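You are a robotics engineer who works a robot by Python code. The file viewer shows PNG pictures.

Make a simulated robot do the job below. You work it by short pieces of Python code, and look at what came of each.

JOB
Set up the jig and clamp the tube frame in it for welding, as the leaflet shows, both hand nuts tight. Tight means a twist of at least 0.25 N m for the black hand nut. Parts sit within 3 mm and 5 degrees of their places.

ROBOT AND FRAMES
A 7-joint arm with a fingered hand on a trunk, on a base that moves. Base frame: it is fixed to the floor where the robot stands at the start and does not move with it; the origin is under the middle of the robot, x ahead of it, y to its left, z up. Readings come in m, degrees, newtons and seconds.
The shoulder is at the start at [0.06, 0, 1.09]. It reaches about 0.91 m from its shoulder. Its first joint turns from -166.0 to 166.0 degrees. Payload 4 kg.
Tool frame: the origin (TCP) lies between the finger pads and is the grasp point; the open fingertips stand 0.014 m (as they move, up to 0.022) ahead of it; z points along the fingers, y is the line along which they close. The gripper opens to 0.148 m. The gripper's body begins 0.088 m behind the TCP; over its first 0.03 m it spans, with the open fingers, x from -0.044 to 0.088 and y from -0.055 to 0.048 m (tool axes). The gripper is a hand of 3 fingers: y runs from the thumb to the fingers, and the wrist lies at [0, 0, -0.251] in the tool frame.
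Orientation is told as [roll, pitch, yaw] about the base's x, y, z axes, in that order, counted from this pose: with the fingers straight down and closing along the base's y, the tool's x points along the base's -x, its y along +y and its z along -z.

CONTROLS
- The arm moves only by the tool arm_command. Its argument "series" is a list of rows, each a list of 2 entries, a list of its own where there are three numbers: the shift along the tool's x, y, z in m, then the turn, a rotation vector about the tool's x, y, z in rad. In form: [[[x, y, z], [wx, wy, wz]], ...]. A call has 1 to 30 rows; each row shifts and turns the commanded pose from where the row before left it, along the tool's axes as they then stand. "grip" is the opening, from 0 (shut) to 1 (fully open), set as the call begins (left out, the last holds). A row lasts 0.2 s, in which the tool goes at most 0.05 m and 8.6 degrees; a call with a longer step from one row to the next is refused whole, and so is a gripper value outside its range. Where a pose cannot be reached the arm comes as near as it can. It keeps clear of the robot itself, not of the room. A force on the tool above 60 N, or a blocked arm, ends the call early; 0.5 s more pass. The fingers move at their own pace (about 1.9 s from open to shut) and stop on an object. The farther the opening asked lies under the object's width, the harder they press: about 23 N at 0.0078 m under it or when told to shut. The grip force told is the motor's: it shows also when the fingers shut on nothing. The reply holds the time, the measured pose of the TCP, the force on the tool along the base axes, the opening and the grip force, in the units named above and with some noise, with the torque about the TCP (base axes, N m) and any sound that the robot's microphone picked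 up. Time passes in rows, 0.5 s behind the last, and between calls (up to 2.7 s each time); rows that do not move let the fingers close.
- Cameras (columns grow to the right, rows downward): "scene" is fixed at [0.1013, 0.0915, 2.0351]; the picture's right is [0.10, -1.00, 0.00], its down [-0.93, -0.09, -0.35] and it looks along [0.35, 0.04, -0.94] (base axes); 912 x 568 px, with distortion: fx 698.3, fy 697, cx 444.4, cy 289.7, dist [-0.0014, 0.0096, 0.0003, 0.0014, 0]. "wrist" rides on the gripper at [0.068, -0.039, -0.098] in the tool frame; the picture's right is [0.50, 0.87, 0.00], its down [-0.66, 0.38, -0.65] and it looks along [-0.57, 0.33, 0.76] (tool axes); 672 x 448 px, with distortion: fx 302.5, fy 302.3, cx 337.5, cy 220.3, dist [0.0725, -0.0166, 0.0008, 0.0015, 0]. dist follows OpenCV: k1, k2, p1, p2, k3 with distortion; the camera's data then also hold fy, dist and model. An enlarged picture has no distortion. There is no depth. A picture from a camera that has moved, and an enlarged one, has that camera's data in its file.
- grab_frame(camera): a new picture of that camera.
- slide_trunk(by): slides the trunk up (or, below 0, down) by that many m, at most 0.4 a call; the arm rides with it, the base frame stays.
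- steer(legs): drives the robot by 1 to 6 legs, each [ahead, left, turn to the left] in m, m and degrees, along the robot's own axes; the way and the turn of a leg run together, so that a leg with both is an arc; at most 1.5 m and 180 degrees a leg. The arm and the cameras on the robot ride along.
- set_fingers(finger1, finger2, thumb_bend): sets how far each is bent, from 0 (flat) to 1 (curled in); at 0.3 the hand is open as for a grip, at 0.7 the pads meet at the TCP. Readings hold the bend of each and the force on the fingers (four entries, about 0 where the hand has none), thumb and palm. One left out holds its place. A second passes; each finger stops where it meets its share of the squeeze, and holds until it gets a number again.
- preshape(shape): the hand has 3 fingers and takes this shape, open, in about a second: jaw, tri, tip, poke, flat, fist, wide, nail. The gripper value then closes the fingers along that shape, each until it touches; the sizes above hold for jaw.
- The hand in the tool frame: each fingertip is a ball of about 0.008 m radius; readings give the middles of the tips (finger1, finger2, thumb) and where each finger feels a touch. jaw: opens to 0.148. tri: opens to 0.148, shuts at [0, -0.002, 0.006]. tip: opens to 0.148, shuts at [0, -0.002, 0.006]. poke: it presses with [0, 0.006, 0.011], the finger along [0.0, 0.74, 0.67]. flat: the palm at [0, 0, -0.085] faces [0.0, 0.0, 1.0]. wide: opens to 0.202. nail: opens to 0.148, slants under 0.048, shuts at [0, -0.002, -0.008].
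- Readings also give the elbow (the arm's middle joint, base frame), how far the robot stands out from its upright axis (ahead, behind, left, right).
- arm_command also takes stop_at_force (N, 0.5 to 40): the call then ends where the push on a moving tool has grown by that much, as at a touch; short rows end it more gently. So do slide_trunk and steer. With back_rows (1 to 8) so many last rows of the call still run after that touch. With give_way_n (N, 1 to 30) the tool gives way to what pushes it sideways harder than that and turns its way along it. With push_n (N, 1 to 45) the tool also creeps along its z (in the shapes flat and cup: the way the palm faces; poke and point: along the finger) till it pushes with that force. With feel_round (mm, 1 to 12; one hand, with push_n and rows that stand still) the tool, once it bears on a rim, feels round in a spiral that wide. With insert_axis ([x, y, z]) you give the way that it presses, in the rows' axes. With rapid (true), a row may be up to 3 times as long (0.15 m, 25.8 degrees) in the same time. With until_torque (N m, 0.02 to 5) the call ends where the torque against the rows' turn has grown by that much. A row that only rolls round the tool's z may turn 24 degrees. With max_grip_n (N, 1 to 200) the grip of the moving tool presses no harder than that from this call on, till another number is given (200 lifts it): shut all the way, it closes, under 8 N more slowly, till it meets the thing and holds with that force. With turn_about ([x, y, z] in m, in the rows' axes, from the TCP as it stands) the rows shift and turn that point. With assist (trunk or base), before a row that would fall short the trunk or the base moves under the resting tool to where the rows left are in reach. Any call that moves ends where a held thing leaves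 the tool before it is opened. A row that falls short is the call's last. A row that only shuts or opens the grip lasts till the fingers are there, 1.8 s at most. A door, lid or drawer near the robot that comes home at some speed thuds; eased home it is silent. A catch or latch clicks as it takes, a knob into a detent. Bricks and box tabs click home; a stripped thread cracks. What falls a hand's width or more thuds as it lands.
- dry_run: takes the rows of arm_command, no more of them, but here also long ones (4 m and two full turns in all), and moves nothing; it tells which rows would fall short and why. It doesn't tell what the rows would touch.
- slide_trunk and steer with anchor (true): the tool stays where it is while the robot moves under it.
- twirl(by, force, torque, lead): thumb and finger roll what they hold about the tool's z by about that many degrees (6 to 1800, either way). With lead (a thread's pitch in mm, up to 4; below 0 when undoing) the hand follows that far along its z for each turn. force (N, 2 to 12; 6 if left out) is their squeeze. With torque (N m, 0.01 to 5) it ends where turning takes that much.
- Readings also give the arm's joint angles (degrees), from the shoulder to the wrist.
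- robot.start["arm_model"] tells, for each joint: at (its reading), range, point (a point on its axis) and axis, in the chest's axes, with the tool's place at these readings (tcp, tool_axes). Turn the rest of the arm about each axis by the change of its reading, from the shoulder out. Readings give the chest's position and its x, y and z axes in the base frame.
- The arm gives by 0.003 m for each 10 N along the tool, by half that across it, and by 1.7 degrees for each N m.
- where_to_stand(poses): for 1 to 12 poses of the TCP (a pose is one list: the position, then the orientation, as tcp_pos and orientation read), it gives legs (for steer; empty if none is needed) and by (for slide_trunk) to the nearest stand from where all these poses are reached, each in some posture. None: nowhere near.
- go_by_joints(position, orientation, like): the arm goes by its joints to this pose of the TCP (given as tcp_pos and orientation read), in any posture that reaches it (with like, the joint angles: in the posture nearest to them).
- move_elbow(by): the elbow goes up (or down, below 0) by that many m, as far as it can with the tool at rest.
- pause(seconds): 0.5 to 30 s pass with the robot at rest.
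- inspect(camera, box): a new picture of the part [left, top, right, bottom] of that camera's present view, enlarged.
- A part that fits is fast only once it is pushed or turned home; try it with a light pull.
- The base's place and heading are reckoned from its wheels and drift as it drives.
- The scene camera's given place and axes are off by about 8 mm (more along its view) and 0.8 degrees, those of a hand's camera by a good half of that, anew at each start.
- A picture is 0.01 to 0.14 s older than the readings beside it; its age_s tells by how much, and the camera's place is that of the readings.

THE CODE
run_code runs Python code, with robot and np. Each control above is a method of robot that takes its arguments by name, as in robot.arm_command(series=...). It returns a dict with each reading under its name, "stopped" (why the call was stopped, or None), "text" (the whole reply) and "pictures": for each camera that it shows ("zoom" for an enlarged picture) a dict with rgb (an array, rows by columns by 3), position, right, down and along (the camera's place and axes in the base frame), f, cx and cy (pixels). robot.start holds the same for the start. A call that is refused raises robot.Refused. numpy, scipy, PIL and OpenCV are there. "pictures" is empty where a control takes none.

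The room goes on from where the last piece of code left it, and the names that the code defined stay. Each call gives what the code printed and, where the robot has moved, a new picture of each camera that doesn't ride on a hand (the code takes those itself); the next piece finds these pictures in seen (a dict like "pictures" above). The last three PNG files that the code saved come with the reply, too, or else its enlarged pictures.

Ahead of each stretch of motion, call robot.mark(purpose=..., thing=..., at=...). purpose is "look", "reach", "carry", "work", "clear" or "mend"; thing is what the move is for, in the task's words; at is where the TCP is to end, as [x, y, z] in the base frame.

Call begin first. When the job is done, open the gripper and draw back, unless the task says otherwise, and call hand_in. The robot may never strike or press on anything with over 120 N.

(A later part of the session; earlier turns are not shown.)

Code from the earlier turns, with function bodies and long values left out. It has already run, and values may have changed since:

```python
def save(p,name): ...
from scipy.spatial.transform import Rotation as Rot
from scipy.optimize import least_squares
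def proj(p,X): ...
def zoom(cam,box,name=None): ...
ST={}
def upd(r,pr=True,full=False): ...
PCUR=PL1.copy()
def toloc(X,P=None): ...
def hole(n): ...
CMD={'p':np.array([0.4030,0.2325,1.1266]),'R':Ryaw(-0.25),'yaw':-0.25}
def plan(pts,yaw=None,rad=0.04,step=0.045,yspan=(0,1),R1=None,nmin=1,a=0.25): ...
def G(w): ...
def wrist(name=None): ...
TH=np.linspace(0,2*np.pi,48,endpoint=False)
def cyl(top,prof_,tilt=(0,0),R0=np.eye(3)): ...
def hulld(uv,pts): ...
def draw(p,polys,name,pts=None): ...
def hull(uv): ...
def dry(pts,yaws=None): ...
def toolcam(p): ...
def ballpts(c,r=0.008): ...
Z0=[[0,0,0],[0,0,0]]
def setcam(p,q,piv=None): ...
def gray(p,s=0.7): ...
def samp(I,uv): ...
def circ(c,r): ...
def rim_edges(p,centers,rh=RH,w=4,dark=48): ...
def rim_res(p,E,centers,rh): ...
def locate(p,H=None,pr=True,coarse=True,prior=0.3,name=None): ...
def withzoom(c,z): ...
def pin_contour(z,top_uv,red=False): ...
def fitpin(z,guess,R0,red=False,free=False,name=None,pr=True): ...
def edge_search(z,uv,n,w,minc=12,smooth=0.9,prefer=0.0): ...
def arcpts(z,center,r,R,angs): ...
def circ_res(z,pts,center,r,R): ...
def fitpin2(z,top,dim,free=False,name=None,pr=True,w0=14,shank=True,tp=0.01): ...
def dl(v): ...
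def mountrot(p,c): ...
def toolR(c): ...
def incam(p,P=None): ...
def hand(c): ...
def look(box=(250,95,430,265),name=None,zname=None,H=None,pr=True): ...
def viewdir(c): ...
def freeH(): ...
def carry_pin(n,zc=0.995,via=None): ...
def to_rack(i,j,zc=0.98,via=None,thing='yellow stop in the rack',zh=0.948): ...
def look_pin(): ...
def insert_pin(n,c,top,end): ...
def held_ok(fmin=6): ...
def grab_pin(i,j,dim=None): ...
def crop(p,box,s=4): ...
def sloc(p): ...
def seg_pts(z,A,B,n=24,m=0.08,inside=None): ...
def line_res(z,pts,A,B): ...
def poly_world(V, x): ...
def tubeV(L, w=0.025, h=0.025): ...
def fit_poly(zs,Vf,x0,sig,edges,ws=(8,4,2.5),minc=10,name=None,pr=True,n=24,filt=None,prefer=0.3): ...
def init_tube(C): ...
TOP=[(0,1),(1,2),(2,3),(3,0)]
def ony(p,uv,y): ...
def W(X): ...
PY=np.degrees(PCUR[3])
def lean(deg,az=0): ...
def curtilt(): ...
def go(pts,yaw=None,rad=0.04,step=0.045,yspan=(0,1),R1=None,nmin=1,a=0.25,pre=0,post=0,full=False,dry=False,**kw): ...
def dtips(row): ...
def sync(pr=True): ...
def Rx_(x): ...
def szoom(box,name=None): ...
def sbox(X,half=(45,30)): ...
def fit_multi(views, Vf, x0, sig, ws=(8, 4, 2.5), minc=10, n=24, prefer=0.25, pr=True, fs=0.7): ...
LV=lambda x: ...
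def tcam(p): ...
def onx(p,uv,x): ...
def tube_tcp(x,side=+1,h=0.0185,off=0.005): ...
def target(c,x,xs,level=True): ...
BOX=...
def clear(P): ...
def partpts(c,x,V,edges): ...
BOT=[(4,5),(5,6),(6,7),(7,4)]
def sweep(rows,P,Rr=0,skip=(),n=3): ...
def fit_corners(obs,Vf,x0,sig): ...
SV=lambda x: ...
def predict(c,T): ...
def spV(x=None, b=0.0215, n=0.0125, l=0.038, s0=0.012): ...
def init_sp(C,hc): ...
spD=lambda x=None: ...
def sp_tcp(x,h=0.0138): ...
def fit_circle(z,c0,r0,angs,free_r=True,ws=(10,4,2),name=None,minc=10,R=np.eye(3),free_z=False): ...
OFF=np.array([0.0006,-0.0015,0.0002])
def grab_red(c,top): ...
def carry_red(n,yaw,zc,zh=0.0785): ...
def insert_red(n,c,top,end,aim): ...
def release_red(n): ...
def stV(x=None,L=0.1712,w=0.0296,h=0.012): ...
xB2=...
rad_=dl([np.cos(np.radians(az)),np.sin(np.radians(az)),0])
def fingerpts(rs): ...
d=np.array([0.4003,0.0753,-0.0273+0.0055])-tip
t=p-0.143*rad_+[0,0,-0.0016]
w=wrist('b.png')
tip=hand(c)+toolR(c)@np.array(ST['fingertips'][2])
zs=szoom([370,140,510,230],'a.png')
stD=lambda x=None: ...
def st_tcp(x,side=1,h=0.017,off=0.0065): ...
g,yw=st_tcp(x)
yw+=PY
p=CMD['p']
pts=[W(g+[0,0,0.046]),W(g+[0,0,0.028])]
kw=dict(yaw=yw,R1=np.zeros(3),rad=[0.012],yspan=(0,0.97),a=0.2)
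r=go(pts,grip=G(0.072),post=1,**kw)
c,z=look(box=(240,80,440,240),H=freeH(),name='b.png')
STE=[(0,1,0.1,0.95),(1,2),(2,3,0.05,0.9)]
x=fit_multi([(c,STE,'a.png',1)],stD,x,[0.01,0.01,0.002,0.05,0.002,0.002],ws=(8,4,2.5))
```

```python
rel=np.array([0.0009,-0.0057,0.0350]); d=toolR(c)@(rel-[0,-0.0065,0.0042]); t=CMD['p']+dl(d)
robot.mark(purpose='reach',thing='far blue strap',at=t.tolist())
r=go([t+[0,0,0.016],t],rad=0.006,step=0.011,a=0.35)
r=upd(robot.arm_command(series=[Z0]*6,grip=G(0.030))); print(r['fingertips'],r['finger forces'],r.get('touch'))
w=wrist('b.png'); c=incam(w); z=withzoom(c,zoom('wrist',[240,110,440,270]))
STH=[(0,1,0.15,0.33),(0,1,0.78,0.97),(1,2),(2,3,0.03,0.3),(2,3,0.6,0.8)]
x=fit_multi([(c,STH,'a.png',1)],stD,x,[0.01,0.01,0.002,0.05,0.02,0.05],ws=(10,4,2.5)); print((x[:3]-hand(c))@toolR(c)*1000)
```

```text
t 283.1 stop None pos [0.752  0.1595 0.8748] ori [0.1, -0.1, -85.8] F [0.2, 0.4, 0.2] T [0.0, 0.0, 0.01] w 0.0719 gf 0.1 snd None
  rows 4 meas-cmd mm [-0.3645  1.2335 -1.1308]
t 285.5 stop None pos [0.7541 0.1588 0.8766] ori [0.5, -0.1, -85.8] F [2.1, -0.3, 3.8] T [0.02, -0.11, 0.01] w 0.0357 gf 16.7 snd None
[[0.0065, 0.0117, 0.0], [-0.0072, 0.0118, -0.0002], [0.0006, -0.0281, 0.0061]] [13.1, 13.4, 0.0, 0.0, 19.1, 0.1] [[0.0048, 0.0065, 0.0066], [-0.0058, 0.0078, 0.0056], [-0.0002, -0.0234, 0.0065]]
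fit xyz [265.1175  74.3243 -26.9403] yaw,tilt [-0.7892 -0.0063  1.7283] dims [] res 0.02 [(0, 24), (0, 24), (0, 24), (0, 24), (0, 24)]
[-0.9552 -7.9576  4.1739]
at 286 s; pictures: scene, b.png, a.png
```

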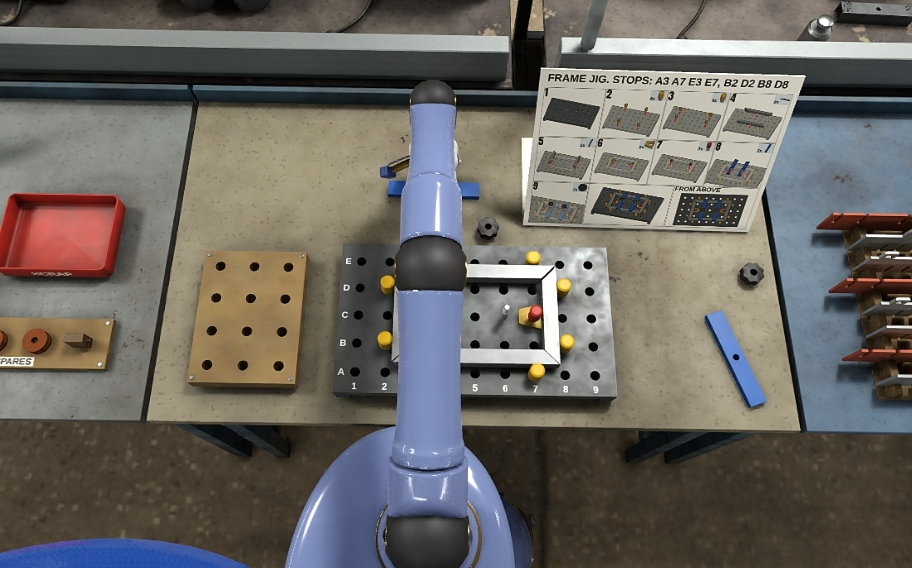

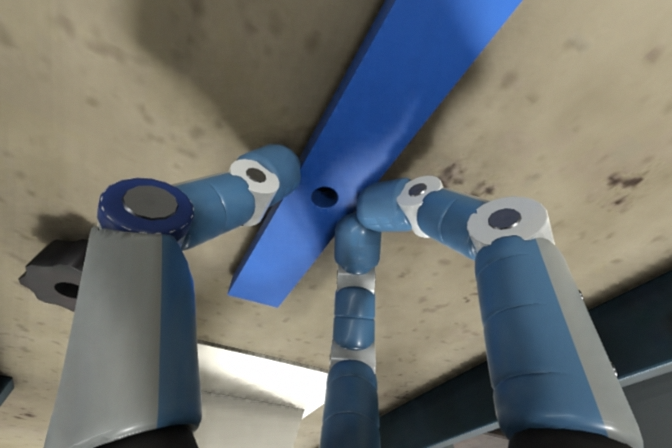

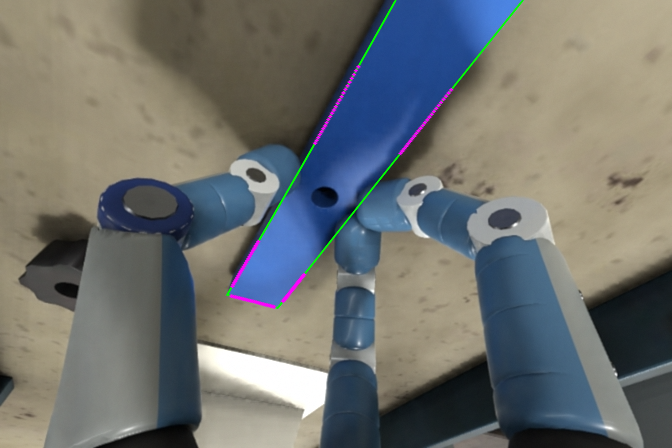

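```python
robot.mark(purpose='mend',thing='far blue strap',at=CMD['p'].tolist())
r=upd(robot.arm_command(series=[Z0]*4,grip=G(0.058),max_grip_n=16)); print(r['fingertips'],r['finger forces'],r.get('touch'))
w=wrist('b.png'); c=incam(w); z=withzoom(c,zoom('wrist',[240,110,440,270]))
x=fit_multi([(c,STH,'a.png',1)],stD,np.r_[x[:4],0,0],[0.01,0.01,0.002,0.05,0.002,0.002],ws=(10,4,2.5)); print((x[:3]-hand(c))@toolR(c)*1000, np.degrees(x[3])-np.degrees(np.arctan2(toolR(c)[1,1],toolR(c)[0,1])))
q=fit_circle(z,x[:3],0.00566,TH,ws=(10,4,2),free_r=False,free_z=True); print((q[:3]-hand(c))@toolR(c)*1000)
```

```text
t 287.5 stop None pos [0.7529 0.158  0.8755] ori [0.3, -0.1, -85.8] F [-1.2, -0.3, -0.2] T [0.0, 0.0, 0.02] w 0.0593 gf 0.1 snd None
[[0.0311, 0.0188, 0.0062], [-0.0318, 0.0196, 0.0065], [-0.0001, -0.0369, 0.0061]] [0.1, 0.1, 0.0, 0.0, 0.0, 0.0] None
fit xyz [264.5148  74.1449 -27.2437] yaw,tilt [-0.7535  0.0056  0.001 ] dims [] res 0.03 [(0, 24), (0, 24), (0, 24), (0, 24), (0, 24)]
[-0.412  -7.5793  3.0974] -0.20338844817344437
circle [264.9814  73.0207 -28.128    5.66  ] res 0.13 48
[-1.5323 -7.1055  3.9829]
at 288 s; pictures: scene, b.png, a.png
```

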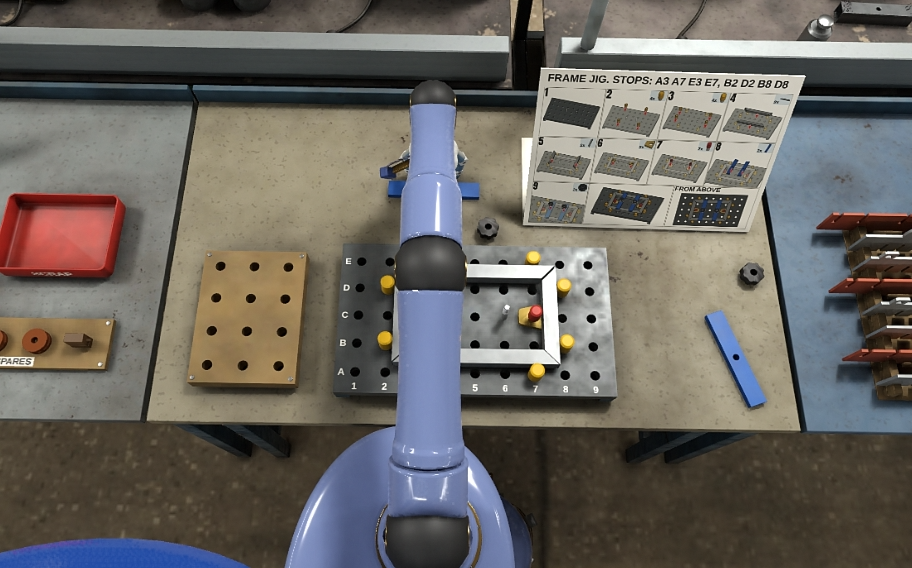

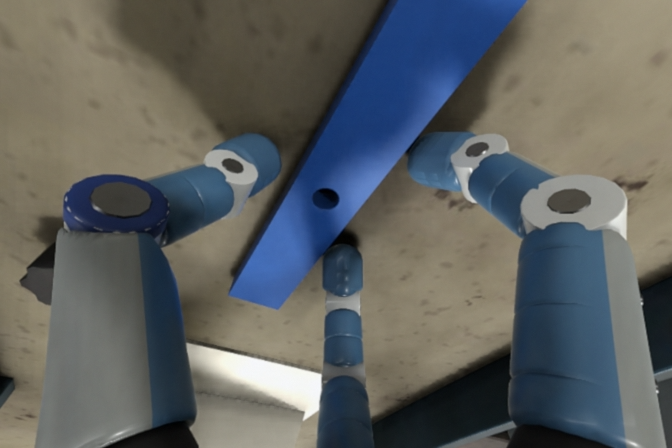

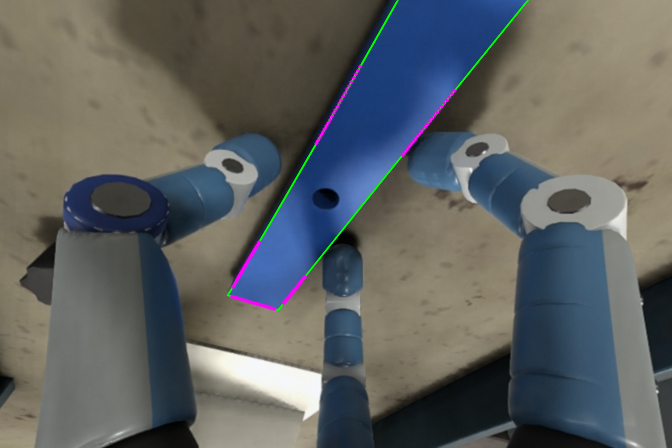

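```python
t=CMD['p']+dl([-0.0042,-0.0008,0.0011])
robot.mark(purpose='mend',thing='far blue strap',at=t.tolist())
r=go([t],R1=lean(-3,0),nmin=3); print(r['fingertips'],r['finger forces'])
r=upd(robot.set_fingers(thumb_bend=0.69)); print(r['fingertips'],r['finger forces'],r.get('touch'),r['bend'])
w=wrist('b.png'); c=incam(w); z=withzoom(c,zoom('wrist',[240,110,440,270]))
x=fit_multi([(c,STH,'a.png',1)],stD,np.r_[x[:4],0,0],[0.01,0.01,0.002,0.05,0.02,0.05],ws=(10,4,2.5)); print((x[:3]-hand(c))@toolR(c)*1000)
```

```text
t 288.6 stop None pos [0.7489 0.1569 0.8766] ori [-2.9, -0.1, -85.8] F [0.8, -0.4, 0.1] T [0.02, 0.02, 0.01] w 0.0588 gf 0.0 snd None
  rows 3 meas-cmd mm [ 0.6553 -0.2232 -0.4308]
[[0.0311, 0.0188, 0.0062], [-0.0318, 0.0196, 0.0065], [-0.0001, -0.0369, 0.0061]] [0.5, 0.6, 0.0, 0.0, 0.0, 0.0]
t 289.9 stop None pos [0.7481 0.1568 0.8774] ori [-2.9, -0.1, -85.8] F [-2.0, 0.1, -0.2] T [-0.02, -0.05, -0.01] w 0.0375 gf 8.3 snd None
[[0.0321, 0.023, 0.0055], [-0.0319, 0.0223, 0.0062], [-0.0001, -0.0182, 0.0089]] [3.8, 3.9, 0.0, 0.0, 8.9, 0.0] [[0.0315, 0.0168, 0.0068], [-0.0319, 0.0167, 0.0059], [0.0004, -0.0126, 0.0092]] [0.53, 0.53, 0.67]
fit xyz [267.6636  74.2141 -26.977 ] yaw,tilt [-0.8474  0.0143 -0.1011] dims [] res 0.03 [(0, 14), (0, 24), (0, 24), (0, 24), (0, 24)]
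[0.1622 1.307  4.87  ]
at 290 s; pictures: scene, b.png, a.png
```

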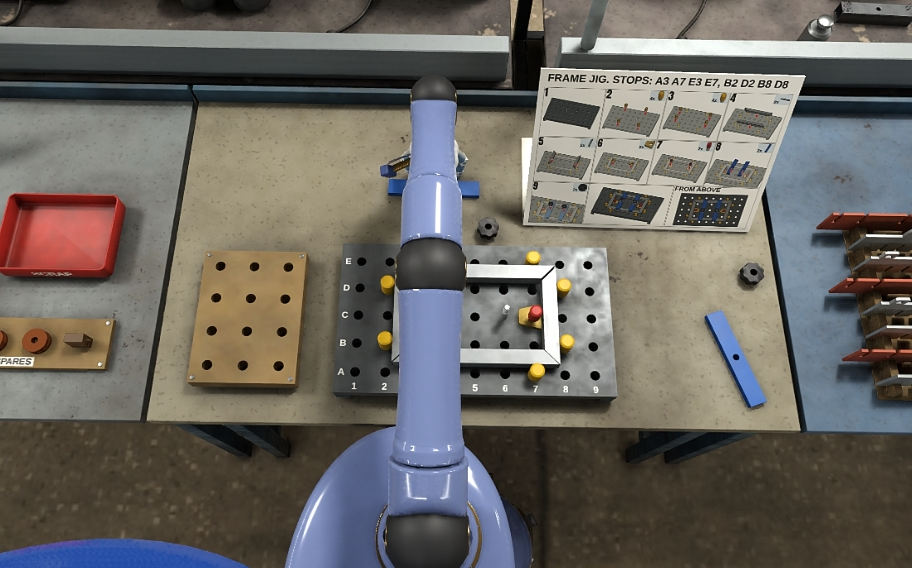

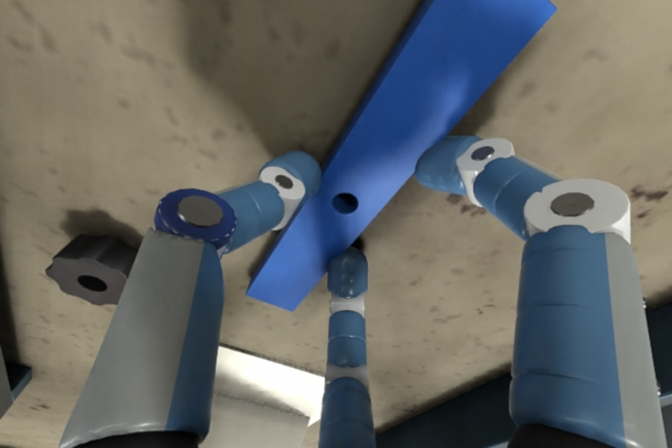

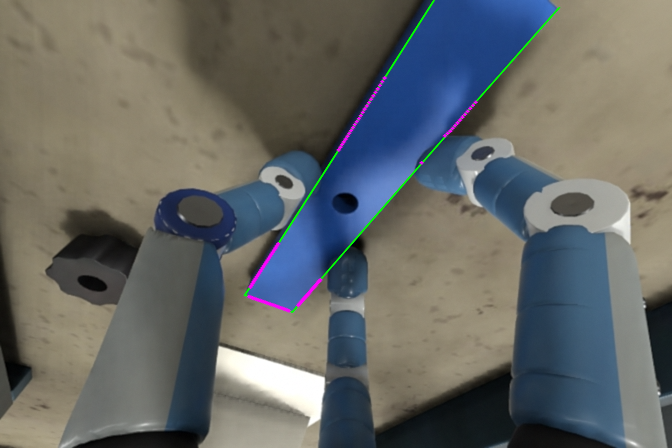

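```python
robot.mark(purpose='carry',thing='blue strap onto the left stud',at=W([0,0.05,0.042]).tolist())
T_in=(toolR(c).T@(x[:3]-hand(c)),toolR(c).T@Rx_(x))
r=go([CMD['p']+dl([-0.004,0,0.025])],pre=3,step=0.008,a=0.4,post=1); print(r['fingertips'],r['finger forces'],r.get('touch'),r['bend'])
w=wrist('b.png'); c=incam(w); z=withzoom(c,zoom('wrist',[240,110,440,270]))
STH=[(0,1,0.03,0.33),(0,1,0.8,0.97),(1,2),(2,3,0.03,0.3),(2,3,0.6,0.85),(3,0,0.5,0.95)]
x=fit_multi([(c,STH,'a.png',1)],stD,predict(c,T_in),[0.01,0.01,0.005,0.05,0.05,0.1],ws=(10,4,2.5)); print((x[:3]-hand(c))@toolR(c)*1000)
```

```text
t 291.8 stop None pos [0.7442 0.1572 0.9021] ori [-3.0, -0.2, -85.8] F [0.0, 0.9, -3.8] T [-0.01, 0.02, 0.04] w 0.0372 gf 11.7 snd None
  rows 9 meas-cmd mm [-0.0583  0.4063  0.0692]
[[0.0332, 0.0255, 0.006], [-0.0321, 0.026, 0.0053], [-0.0002, -0.015, 0.0069]] [6.1, 6.0, 0.0, 0.0, 11.7, 0.0] [[0.0329, 0.021, 0.0063], [-0.0318, 0.0203, 0.0058], [0.0005, -0.0095, 0.0069]] [0.52, 0.52, 0.68]
fit xyz [264.141   89.0297   8.6979] yaw,tilt [-0.5715  0.2144  3.4992] dims [] res 0.04 [(0, 20), (0, 24), (0, 24), (0, 22), (0, 23)]
[14.7651 -0.6736 -5.5211]
at 292 s; pictures: scene, b.png, a.png
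```

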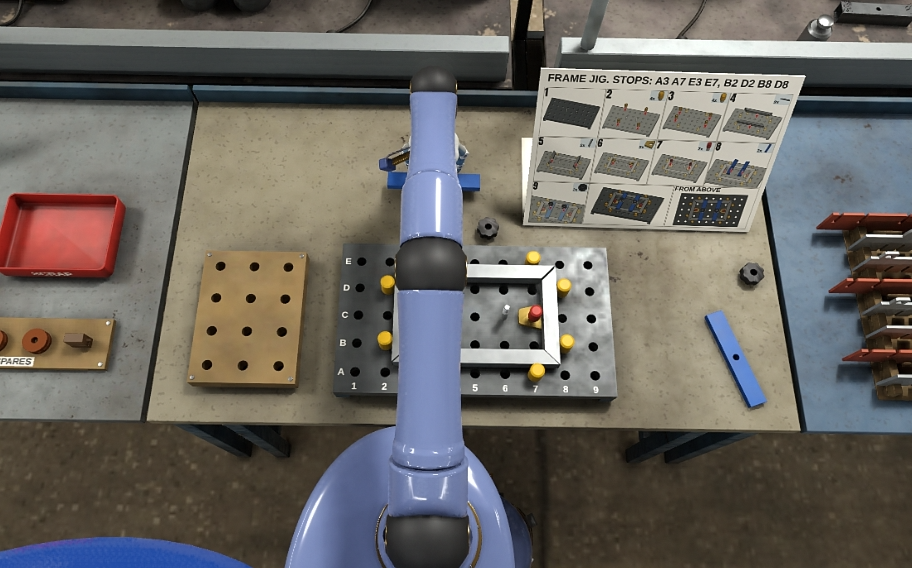

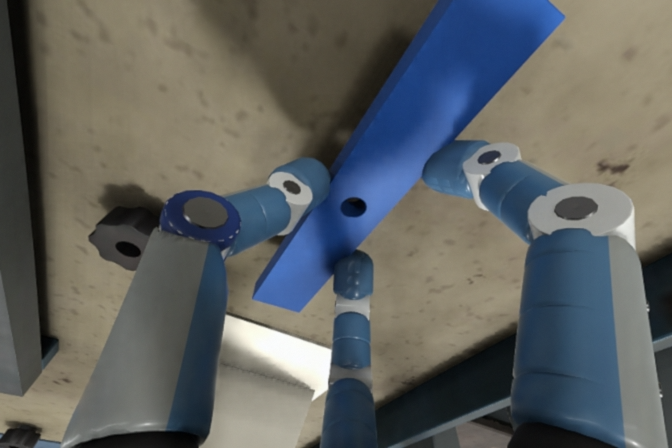

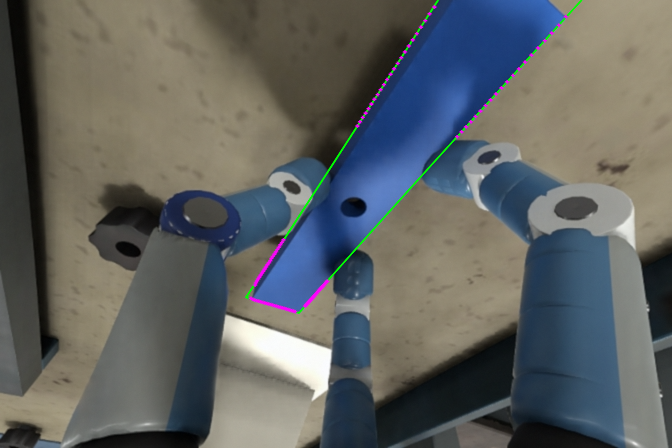

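```python
def st_fit(c,z,x0,sig=(0.01,0.01,0.005,0.05,0.05,0.1),ws=(5,3,2),edges=None,name='a.png'):
    edges=edges or STH; x=np.array(x0,float); x0=x.copy()
    for w in ws:
        V=poly_world(stD(),x); Es=[]
        for e in edges:
            a,b_=e[:2]; A,B=V[a],V[b_]
            if len(e)>2: A,B=V[a]+(V[b_]-V[a])*e[2],V[a]+(V[b_]-V[a])*e[3]
            E=edge_search(c,*seg_pts(c,A,B,inside=V[:4].mean(0)),w,minc=8,prefer=0.4)
            if len(E)>2: Es.append((a,b_,E))
        Eh=edge_search(z,*arcpts(z,x[:3],0.00566,Rx_(x),TH),w*2.5,minc=8,prefer=0.2)
        def f(x):
            V=poly_world(stD(),x); return np.r_[np.concatenate([line_res(c,E[:,:2],V[a],V[b_]) for a,b_,E in Es]),0.7*circ_res(z,Eh[:,:2],x[:3],0.00566,Rx_(x)),(x-x0)/np.array(sig)]
        res=least_squares(f,x,loss='cauchy',f_scale=0.5,x_scale=1e-3); x=res.x
    V=poly_world(stD(),x)
    print('strap',x[:3]*1000,np.degrees(x[3:]),'res',round(np.median(np.abs(res.fun)),2),'in hand',(x[:3]-hand(c))@toolR(c)*1000,[len(E) for a,b_,E in Es],len(Eh))
    if name: draw(c,[np.vstack([proj(c,np.linspace(V[a],V[b_],12)) for a,b_ in TOP]),arcpts(c,x[:3],0.00566,Rx_(x),TH)[0]],name,np.vstack([E for a,b_,E in Es])[::2,:2])
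    return x
stP=lambda x=None:np.vstack([stD(),[0,0,0]])
xa=fit_corners([(c,0,(565,15)),(c,1,(299,311)),(c,2,(252,297)),(c,8,(353,207))],stP,predict(c,T_in),[0.01,0.01,0.005,0.05,0.05,0.1])
STH=[(0,1,0.03,0.33),(0,1,0.8,0.97),(1,2),(2,3,0.03,0.3),(2,3,0.6,0.85),(3,0,0.8,0.97)]
x=st_fit(c,z,xa,ws=(3,2))
```

```text
corners [269.4949  74.093   -2.2811] [-0.3773  0.423   3.1839] [ 0.1  0.2  0.3  0.2  0.   0.2 -0.5 -0.6]
strap [269.7897  74.072   -1.8244] [-0.5891  0.1422  4.2249] res 0.12 in hand [-0.1301  5.6404  4.7074] [21, 24, 24, 24, 24, 24] 48
at 292 s; pictures: a.png
```

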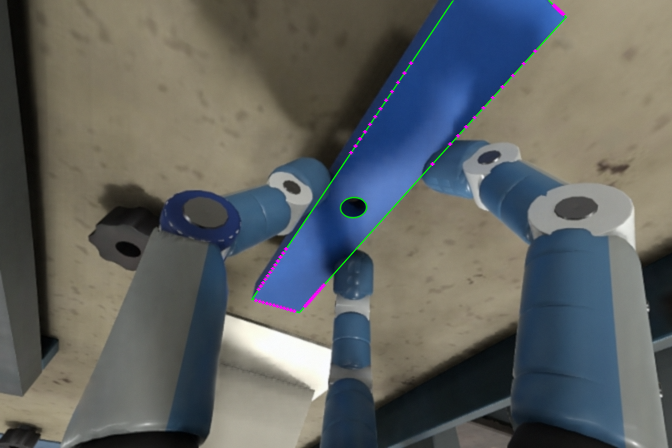

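```python
import inspect as _ins
s=zoom('scene',[300,170,800,480],'s.png'); w=wrist('w.png')
```

```text
at 292 s; pictures: s.png, w.png
```

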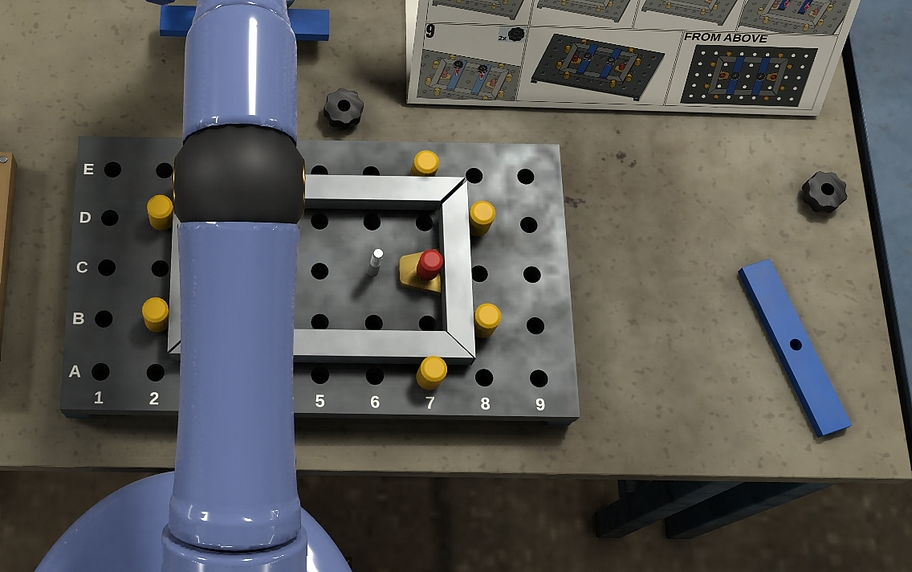

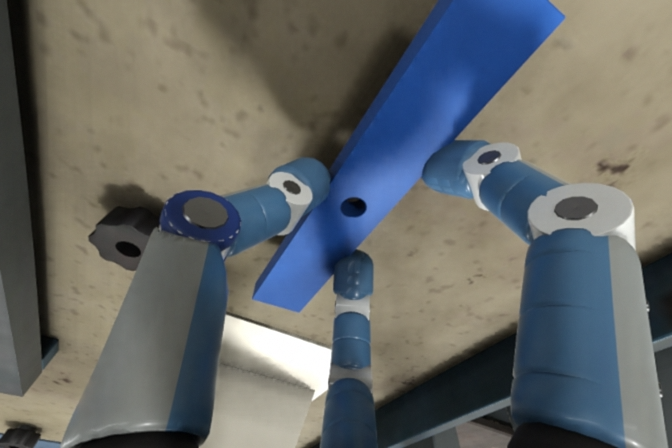

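```python
s=zoom('scene',[520,150,770,240],'s.png')
s2=zoom('scene',[660,180,760,235],'s2.png')
print(x, hand(c))
T_in=(toolR(c).T@(x[:3]-hand(c)),toolR(c).T@Rx_(x)); print(T_in[0]*1000, np.degrees(Rot.from_matrix(T_in[1]@np.diag([1,-1,-1])).as_rotvec()))
t,yw,tl=target(c,x,[0,0.05,0.078,np.pi/2]); print(t,yw,np.degrees(tl), toloc(t-OFF))
print(stD())
```

```text
[ 0.2698  0.0741 -0.0018 -0.0103  0.0025  0.0737] [0.2644 0.0743 0.0032]
[-0.1301  5.6404  4.7074] [ 1.1544 -0.7916 90.1009]
[0.4831 0.1051 0.9814] 4.593048041557755 [ 1.2351 -0.0715 -0.    ] [-0.002   0.0454  0.0817]
[[ 0.0149  0.0857  0.    ]
 [ 0.0149 -0.0857  0.    ]
 [-0.0149 -0.0857  0.    ]
 [-0.0149  0.0857  0.    ]
 [ 0.0149  0.0857 -0.012 ]
 [ 0.0149 -0.0857 -0.012 ]
 [-0.0149 -0.0857 -0.012 ]
 [-0.0149  0.0857 -0.012 ]]
at 292 s; pictures: s.png, s2.png
```

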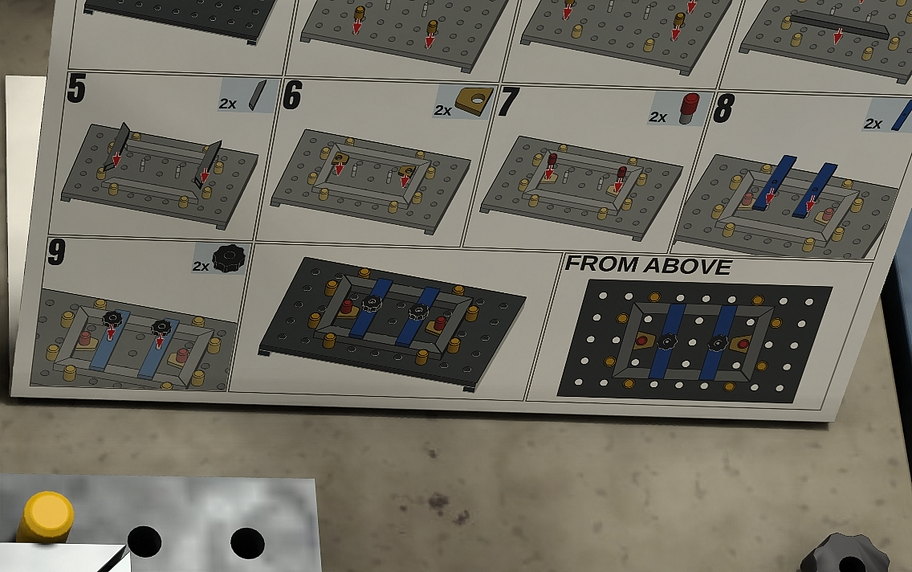

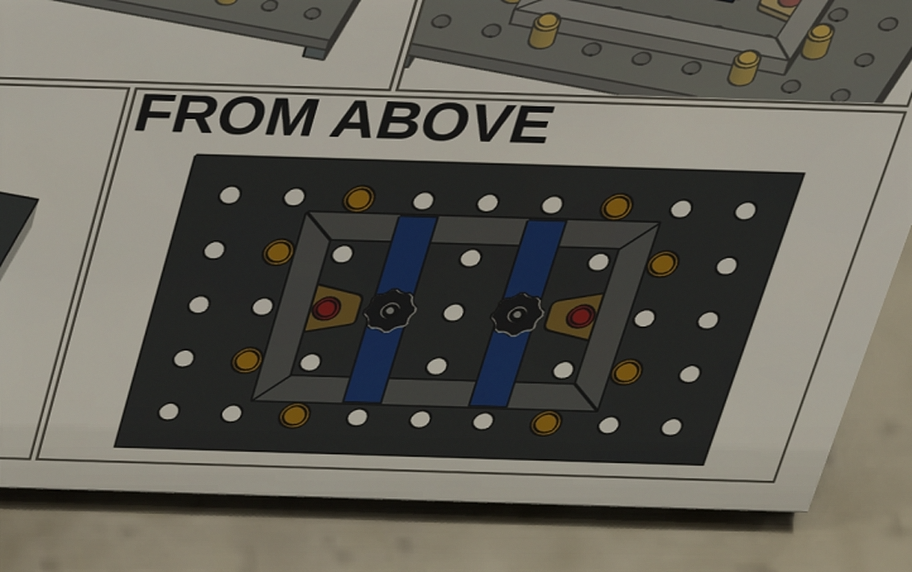

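```python
t,yw,tl=target(c,x,[0,0.05,0.073,np.pi/2])
pts=[W([0.245,0.072,0.088]),t+[0.02,0,0.012],t]
rows,p_,R_,y_=plan(pts,yw,0.05,0.04,(0.12,0.9),tl,1,0.25); print(len(rows))
sweep(rows,*fingerpts([41,41,15])); sweep(rows,partpts(c,x,stD(),BOT))
print(robot.dry_run(series=rows)['text'][:400])
```

```text
20
clearance [('cyl8', (0.0133, 19)), ('cyl13', (0.0394, 16)), ('cyl2', (0.0422, 11))]
clearance [('cyl8', (0.0111, 19)), ('cyl13', (0.0323, 19)), ('tubeE', (0.035, 19))]
every row is in reach
fingertips at the last pose, as now bent (base frame): [[0.449, 0.128, 0.971], [0.514, 0.133, 0.971], [0.485, 0.09, 0.969]]
at 292 s; pictures: scene
```

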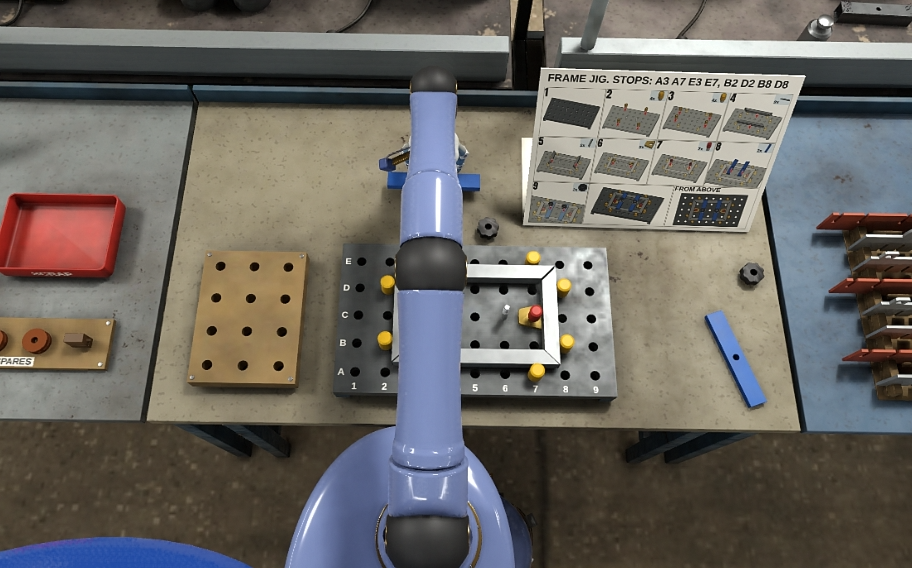

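```python
robot.mark(purpose='carry',thing='blue strap onto the left stud',at=W([-0.002,0.0454,0.041]).tolist())
go(pts,yw,rad=0.05,step=0.04,yspan=(0.12,0.9),R1=tl)
print(ST['finger forces'],ST['fingertips'])
c,z=look(box=[240,110,440,270],H=freeH(),name='w.png',zname='z.png')
x=st_fit(c,z,predict(c,T_in))
```

```text
t 296.1 stop None pos [0.4829 0.104  0.9764] ori [0.9, -0.3, 4.4] F [-0.4, 0.7, -4.4] T [-0.03, 0.01, 0.02] w 0.0378 gf 12.0 snd None
  rows 20 meas-cmd mm [-0.1869 -1.1058 -0.0444]
[5.8, 5.9, 0.0, 0.1, 11.8, 0.1] [[0.0332, 0.0255, 0.006], [-0.0331, 0.0257, 0.0062], [-0.0002, -0.015, 0.0069]]
locate: holes 10 dq mm [-1.3382  1.4813 -1.6279] deg [-0.1896 -0.0851 -0.0226] rh 8.01 res 0.092
hand in plate frame [-1.6914 44.3252 76.788 ] tilt [0.2358 0.8314]  cmd-hand [ 0.2123 -0.4978  0.1283]
strap [-1.4216 50.2342 71.9174] [89.5073 -0.1492  0.4835] res 0.09 in hand [-0.2246  5.8387  4.9569] [20, 24, 24, 24, 24, 24] 48
at 296 s; pictures: scene, w.png, z.png, a.png
```

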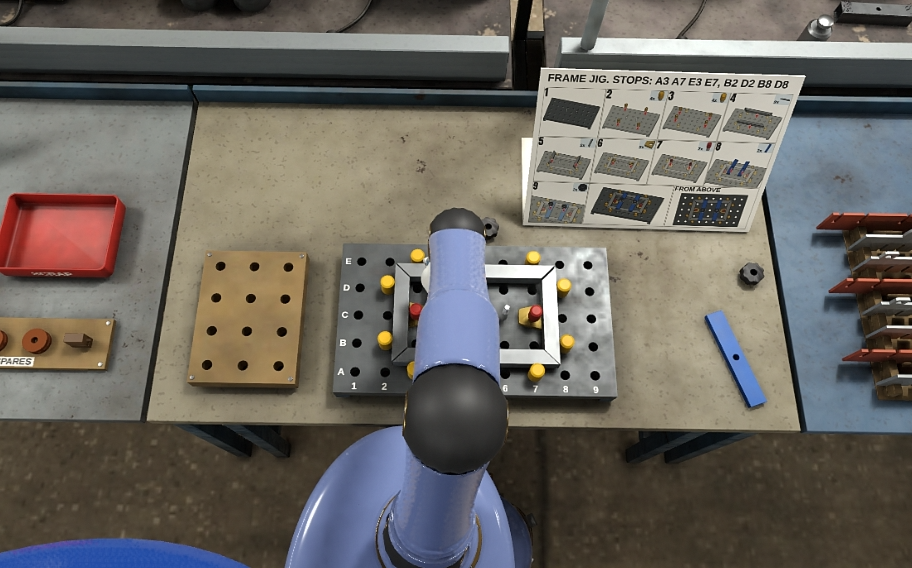

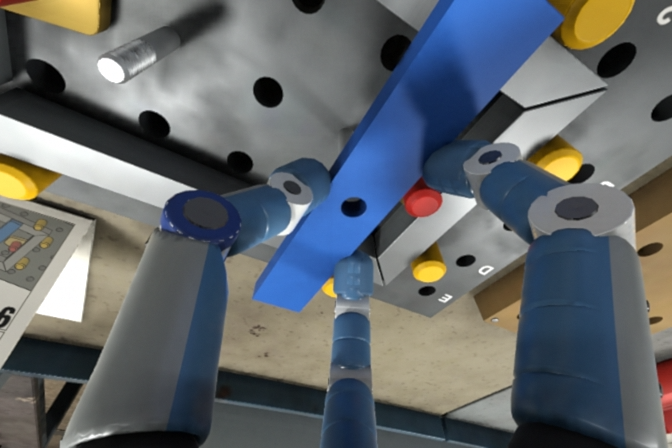

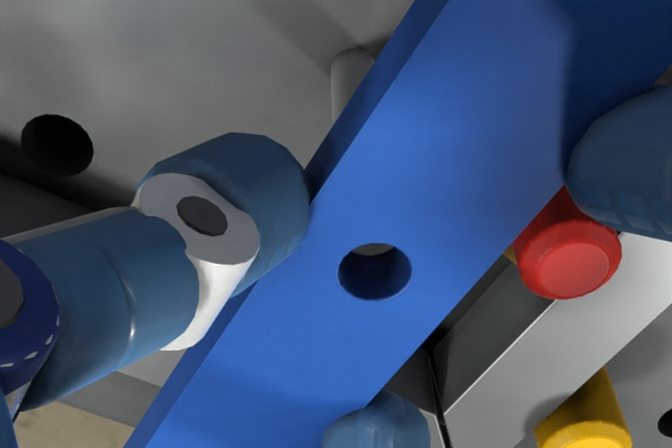

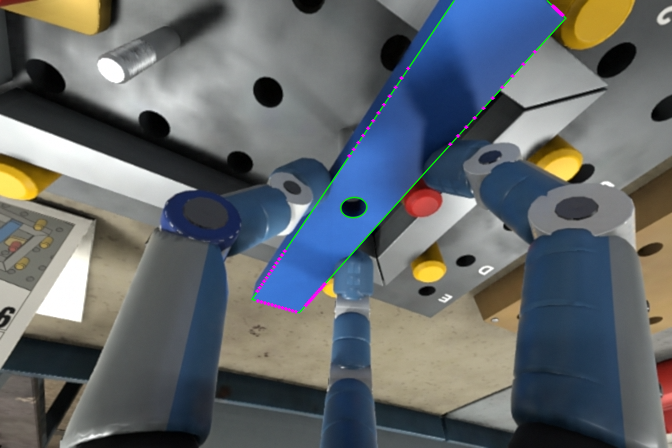

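```python
T_in=(toolR(c).T@(x[:3]-hand(c)),toolR(c).T@Rx_(x))
t1,yw,tl=target(c,x,[0,0.05,0.0685,np.pi/2]); t2,_,_=target(c,x,[0,0.05,0.0362,np.pi/2])
rows,p_,R_,y_=plan([t1,t2],yw,0.002,0.005,(0,0.12),tl,1,0.25); sweep(rows,*fingerpts([41,41,15]),skip=('cyl8',))
r=go([t1,t2],yw,rad=0.002,step=0.005,yspan=(0,0.12),R1=tl,stop_at_force=4)
if r['stopped']: sync()
c,z=look(box=[240,110,440,270],H=freeH(),name='w.png',zname='z.png')
x=st_fit(c,z,predict(c,T_in))
```

```text
clearance [('tubeA', (0.0203, 9)), ('spL', (0.0207, 9)), ('tubeE', (0.0211, 9))]
t 298.4 stop None pos [0.4855 0.1048 0.9423] ori [1.8, -0.2, 5.1] F [-0.9, -0.2, -2.6] T [-0.09, 0.04, 0.02] w 0.0378 gf 12.7 snd None
  rows 10 meas-cmd mm [ 0.9104 -0.1519  1.6225]
locate: holes 6 dq mm [-0.3636  1.1793 -0.3368] deg [-0.0723 -0.0159 -0.0254] rh 8.01 res 0.116
hand in plate frame [-0.1167 44.5544 41.7384] tilt [0.1145 1.7823]  cmd-hand [ 0.1647 -1.0098 -0.589 ]
strap [-0.153  50.2647 37.8467] [90.1558  0.3573  0.6088] res 0.08 in hand [0.0171 5.5866 4.0673] [20, 24, 24, 24, 24, 24] 40
at 298 s; pictures: scene, w.png, z.png, a.png
```

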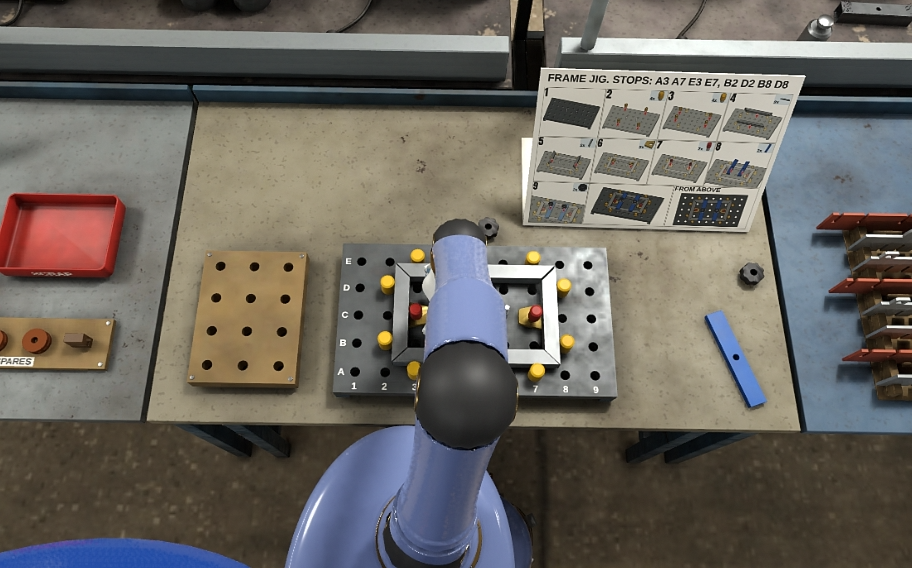

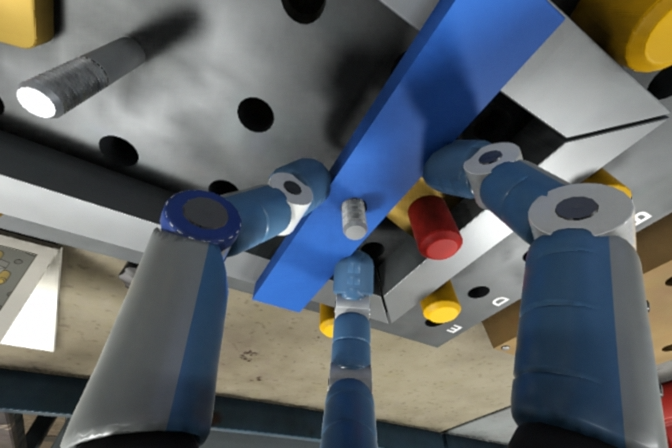

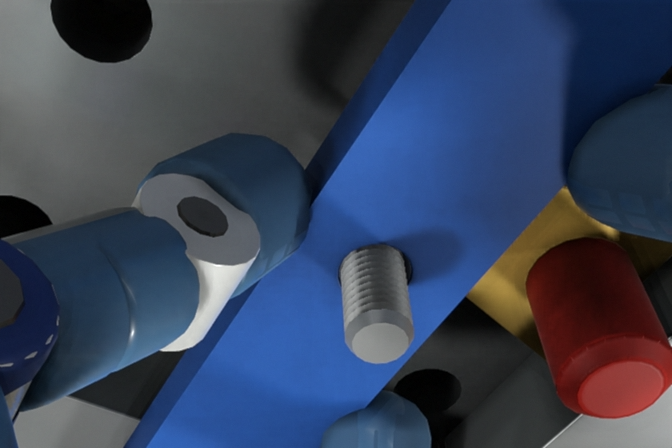

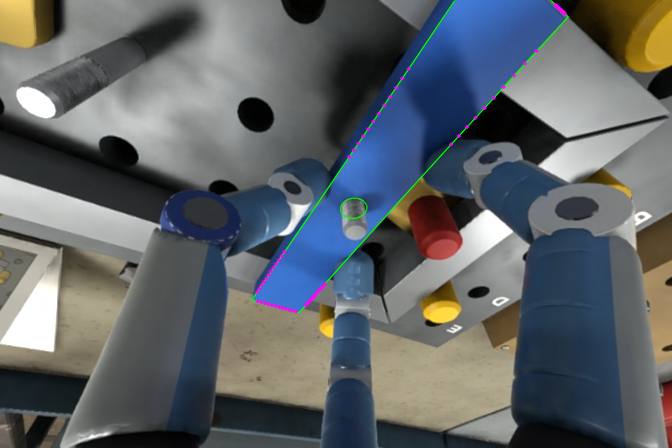

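```python
BOX['strapL']=(-0.086,0.086,0.035,0.065,0.037)
xB2=np.array(xB2,float); print(xB2)
def st_grip(x,side,dz=0.004,off=0.0065):
    n=np.array([np.cos(x[3]),np.sin(x[3]),0])*side   # n points to the thumb
    return np.r_[x[:2],x[2]+dz]-off*n, np.degrees(np.arctan2(n[1],n[0]))
g,azt=st_grip(xB2,1); psi=azt+90-360; print(g,azt,psi)
PY=np.degrees(PCUR[3])
h0=toloc(CMD['p']-OFF)
pts=[W(h0+[0,0.002,0.06]),W([g[0]+0.01,g[1]+0.12,0.10]),W(g+[0,0,0.075]),W(g+[0,0,0.03])]
rows,p_,R_,y_=plan(pts,psi+PY,0.06,0.045,(0.1,0.88),lean(3,azt),1,0.2); print(len(rows))
sweep(rows,*fingerpts([53,53,53]),n=5)
print(robot.dry_run(series=rows[:30])['text'][:400])
```

```text
[-0.057  -0.452  -0.026   1.901  -0.      0.      0.1714  0.0299]
[-0.0549 -0.4582 -0.022 ] 108.9205467953357 -161.0794532046643
34
clearance [('strapL', (-0.0025, 0)), ('tubeA', (0.0115, 0)), ('tubeE', (0.0122, 0)), ('cyl9', (0.0184, 0)), ('plate', (0.0252, 0))]
every row is in reach
fingertips at the last pose, as now bent (base frame): [[0.514, -0.406, 0.928], [0.453, -0.432, 0.928], [0.467, -0.382, 0.93]]
at 298 s; pictures: scene
```

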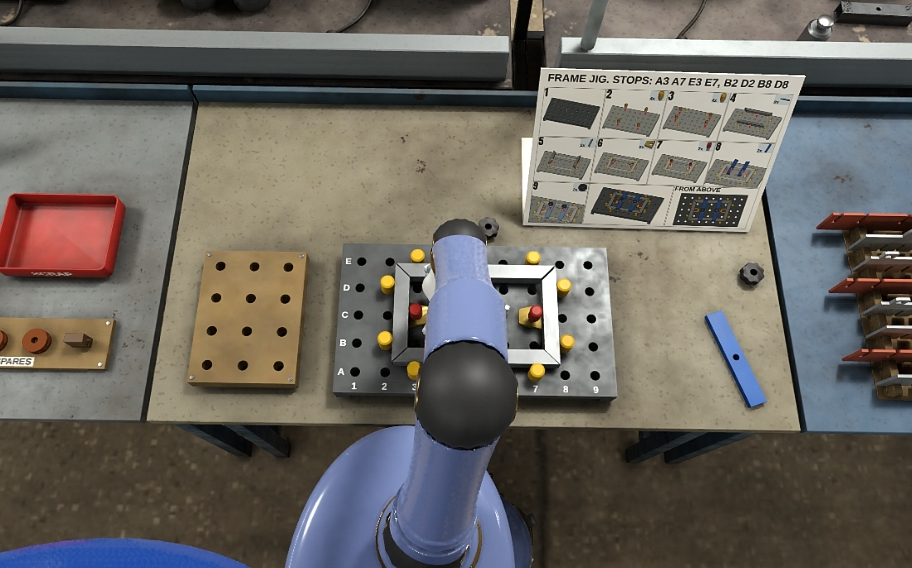

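```python
robot.mark(purpose='clear',thing='blue strap on the left stud',at=W(h0+[0,0.012,0.045]).tolist())
go([W(h0+[0,0.012,0.0]),W(h0+[0,0.012,0.045])],rad=0.003,step=0.009,a=0.45,grip=G(0.058),max_grip_n=200)
print(ST['fingertips'])
pts=[W([0,0.0,0.115]),W([g[0]+0.01,g[1]+0.12,0.10]),W(g+[0,0,0.075]),W(g+[0,0,0.028])]
rows,p_,R_,y_=plan(pts,psi+PY,0.06,0.048,(0.02,0.9),lean(3,azt),1,0.2); print(len(rows))
assert sweep(rows,*fingerpts([37,37,37]),n=4)>0.01
robot.mark(purpose='reach',thing='second blue strap',at=W(g).tolist())
go(pts,psi+PY,rad=0.06,step=0.048,yspan=(0.02,0.9),R1=lean(3,azt),a=0.2)
w=wrist('w.png'); z=zoom('wrist',[240,110,440,270]); c=incam(w); z=withzoom(c,z); print(hand(c),toloc(CMD['p']-OFF))
V=poly_world(stD(),xB2[:6]); draw(c,[np.vstack([proj(c,np.linspace(V[a],V[b_],12)) for a,b_ in TOP]),arcpts(c,xB2[:3],0.00566,np.eye(3),TH)[0]],'a.png')
```

```text
t 300.8 stop None pos [0.484  0.1167 0.9855] ori [1.8, -0.3, 5.1] F [-0.1, 0.1, -0.4] T [-0.04, 0.01, -0.02] w 0.0571 gf 0.1 snd None
  rows 11 meas-cmd mm [ 0.399  -0.2111 -0.1775]
[[0.034, 0.0199, 0.0051], [-0.0332, 0.0192, 0.0064], [0.0001, -0.0371, 0.0068]]
29
clearance [('cyl8', (0.0274, 0)), ('strapL', (0.036, 0)), ('cyl9', (0.0394, 4)), ('cyl13', (0.0432, 0))]
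t 307.0 stop None pos [ 0.4725 -0.4026  0.9051] ori [-3.0, -0.1, -156.2] F [0.2, 0.0, 0.2] T [0.01, 0.0, -0.01] w 0.0571 gf 0.1 snd None
  rows 29 meas-cmd mm [ 0.6136 -1.5395 -0.6281]
[-0.0535 -0.4602  0.0056] [-0.0549 -0.4582  0.006 ]
at 307 s; pictures: scene, w.png, a.png
```

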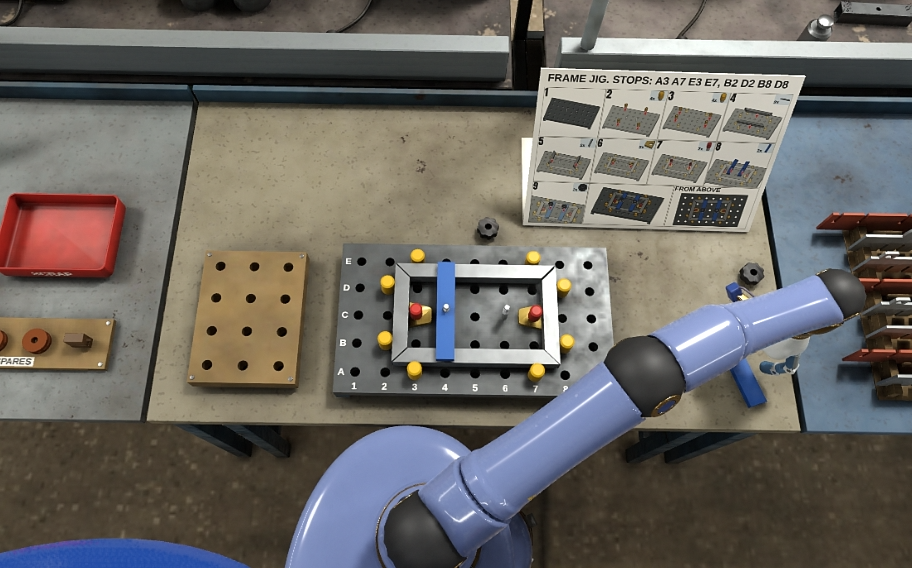

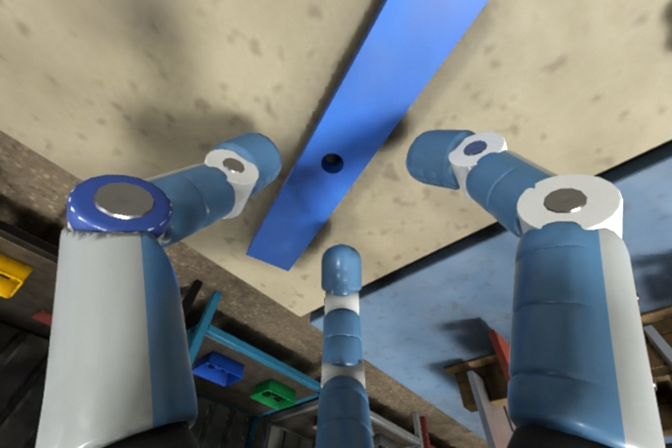

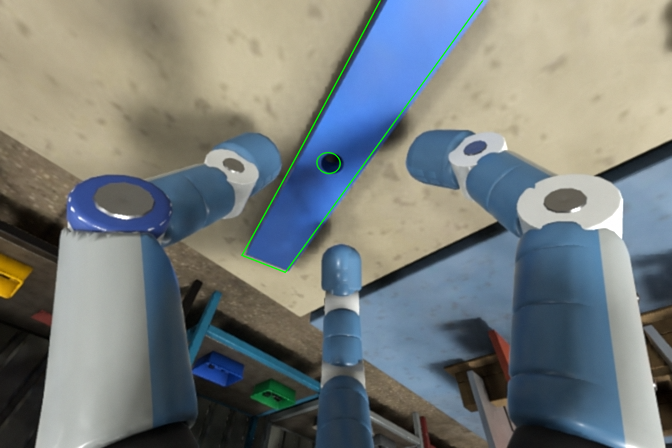

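```python
x0=np.array(xB2[:6]); x0[:2]+=[0.0005,-0.0015]
x=st_fit(c,z,x0,sig=(0.01,0.01,0.003,0.05,0.005,0.005),ws=(6,3,2),edges=[(0,1,0.05,0.97),(1,2),(2,3,0.03,0.97),(3,0)])
x=st_fit(c,z,x,sig=(0.01,0.01,0.003,0.05,0.005,0.005),ws=(3,2),edges=[(0,1,0.05,0.97),(1,2),(2,3,0.03,0.97),(3,0)]); save(z,'z.png')
```

```text
strap [ -56.5037 -454.2692  -27.8752] [108.9032  -0.0511  -0.0222] res 0.09 in hand [-0.8038 -4.7497 33.7929] [20, 24, 24] 48
strap [ -56.4887 -454.2556  -27.8371] [108.9014  -0.0726  -0.0439] res 0.08 in hand [-0.7852 -4.7597 33.7551] [20, 24, 24] 48
at 307 s; pictures: a.png, z.png
```

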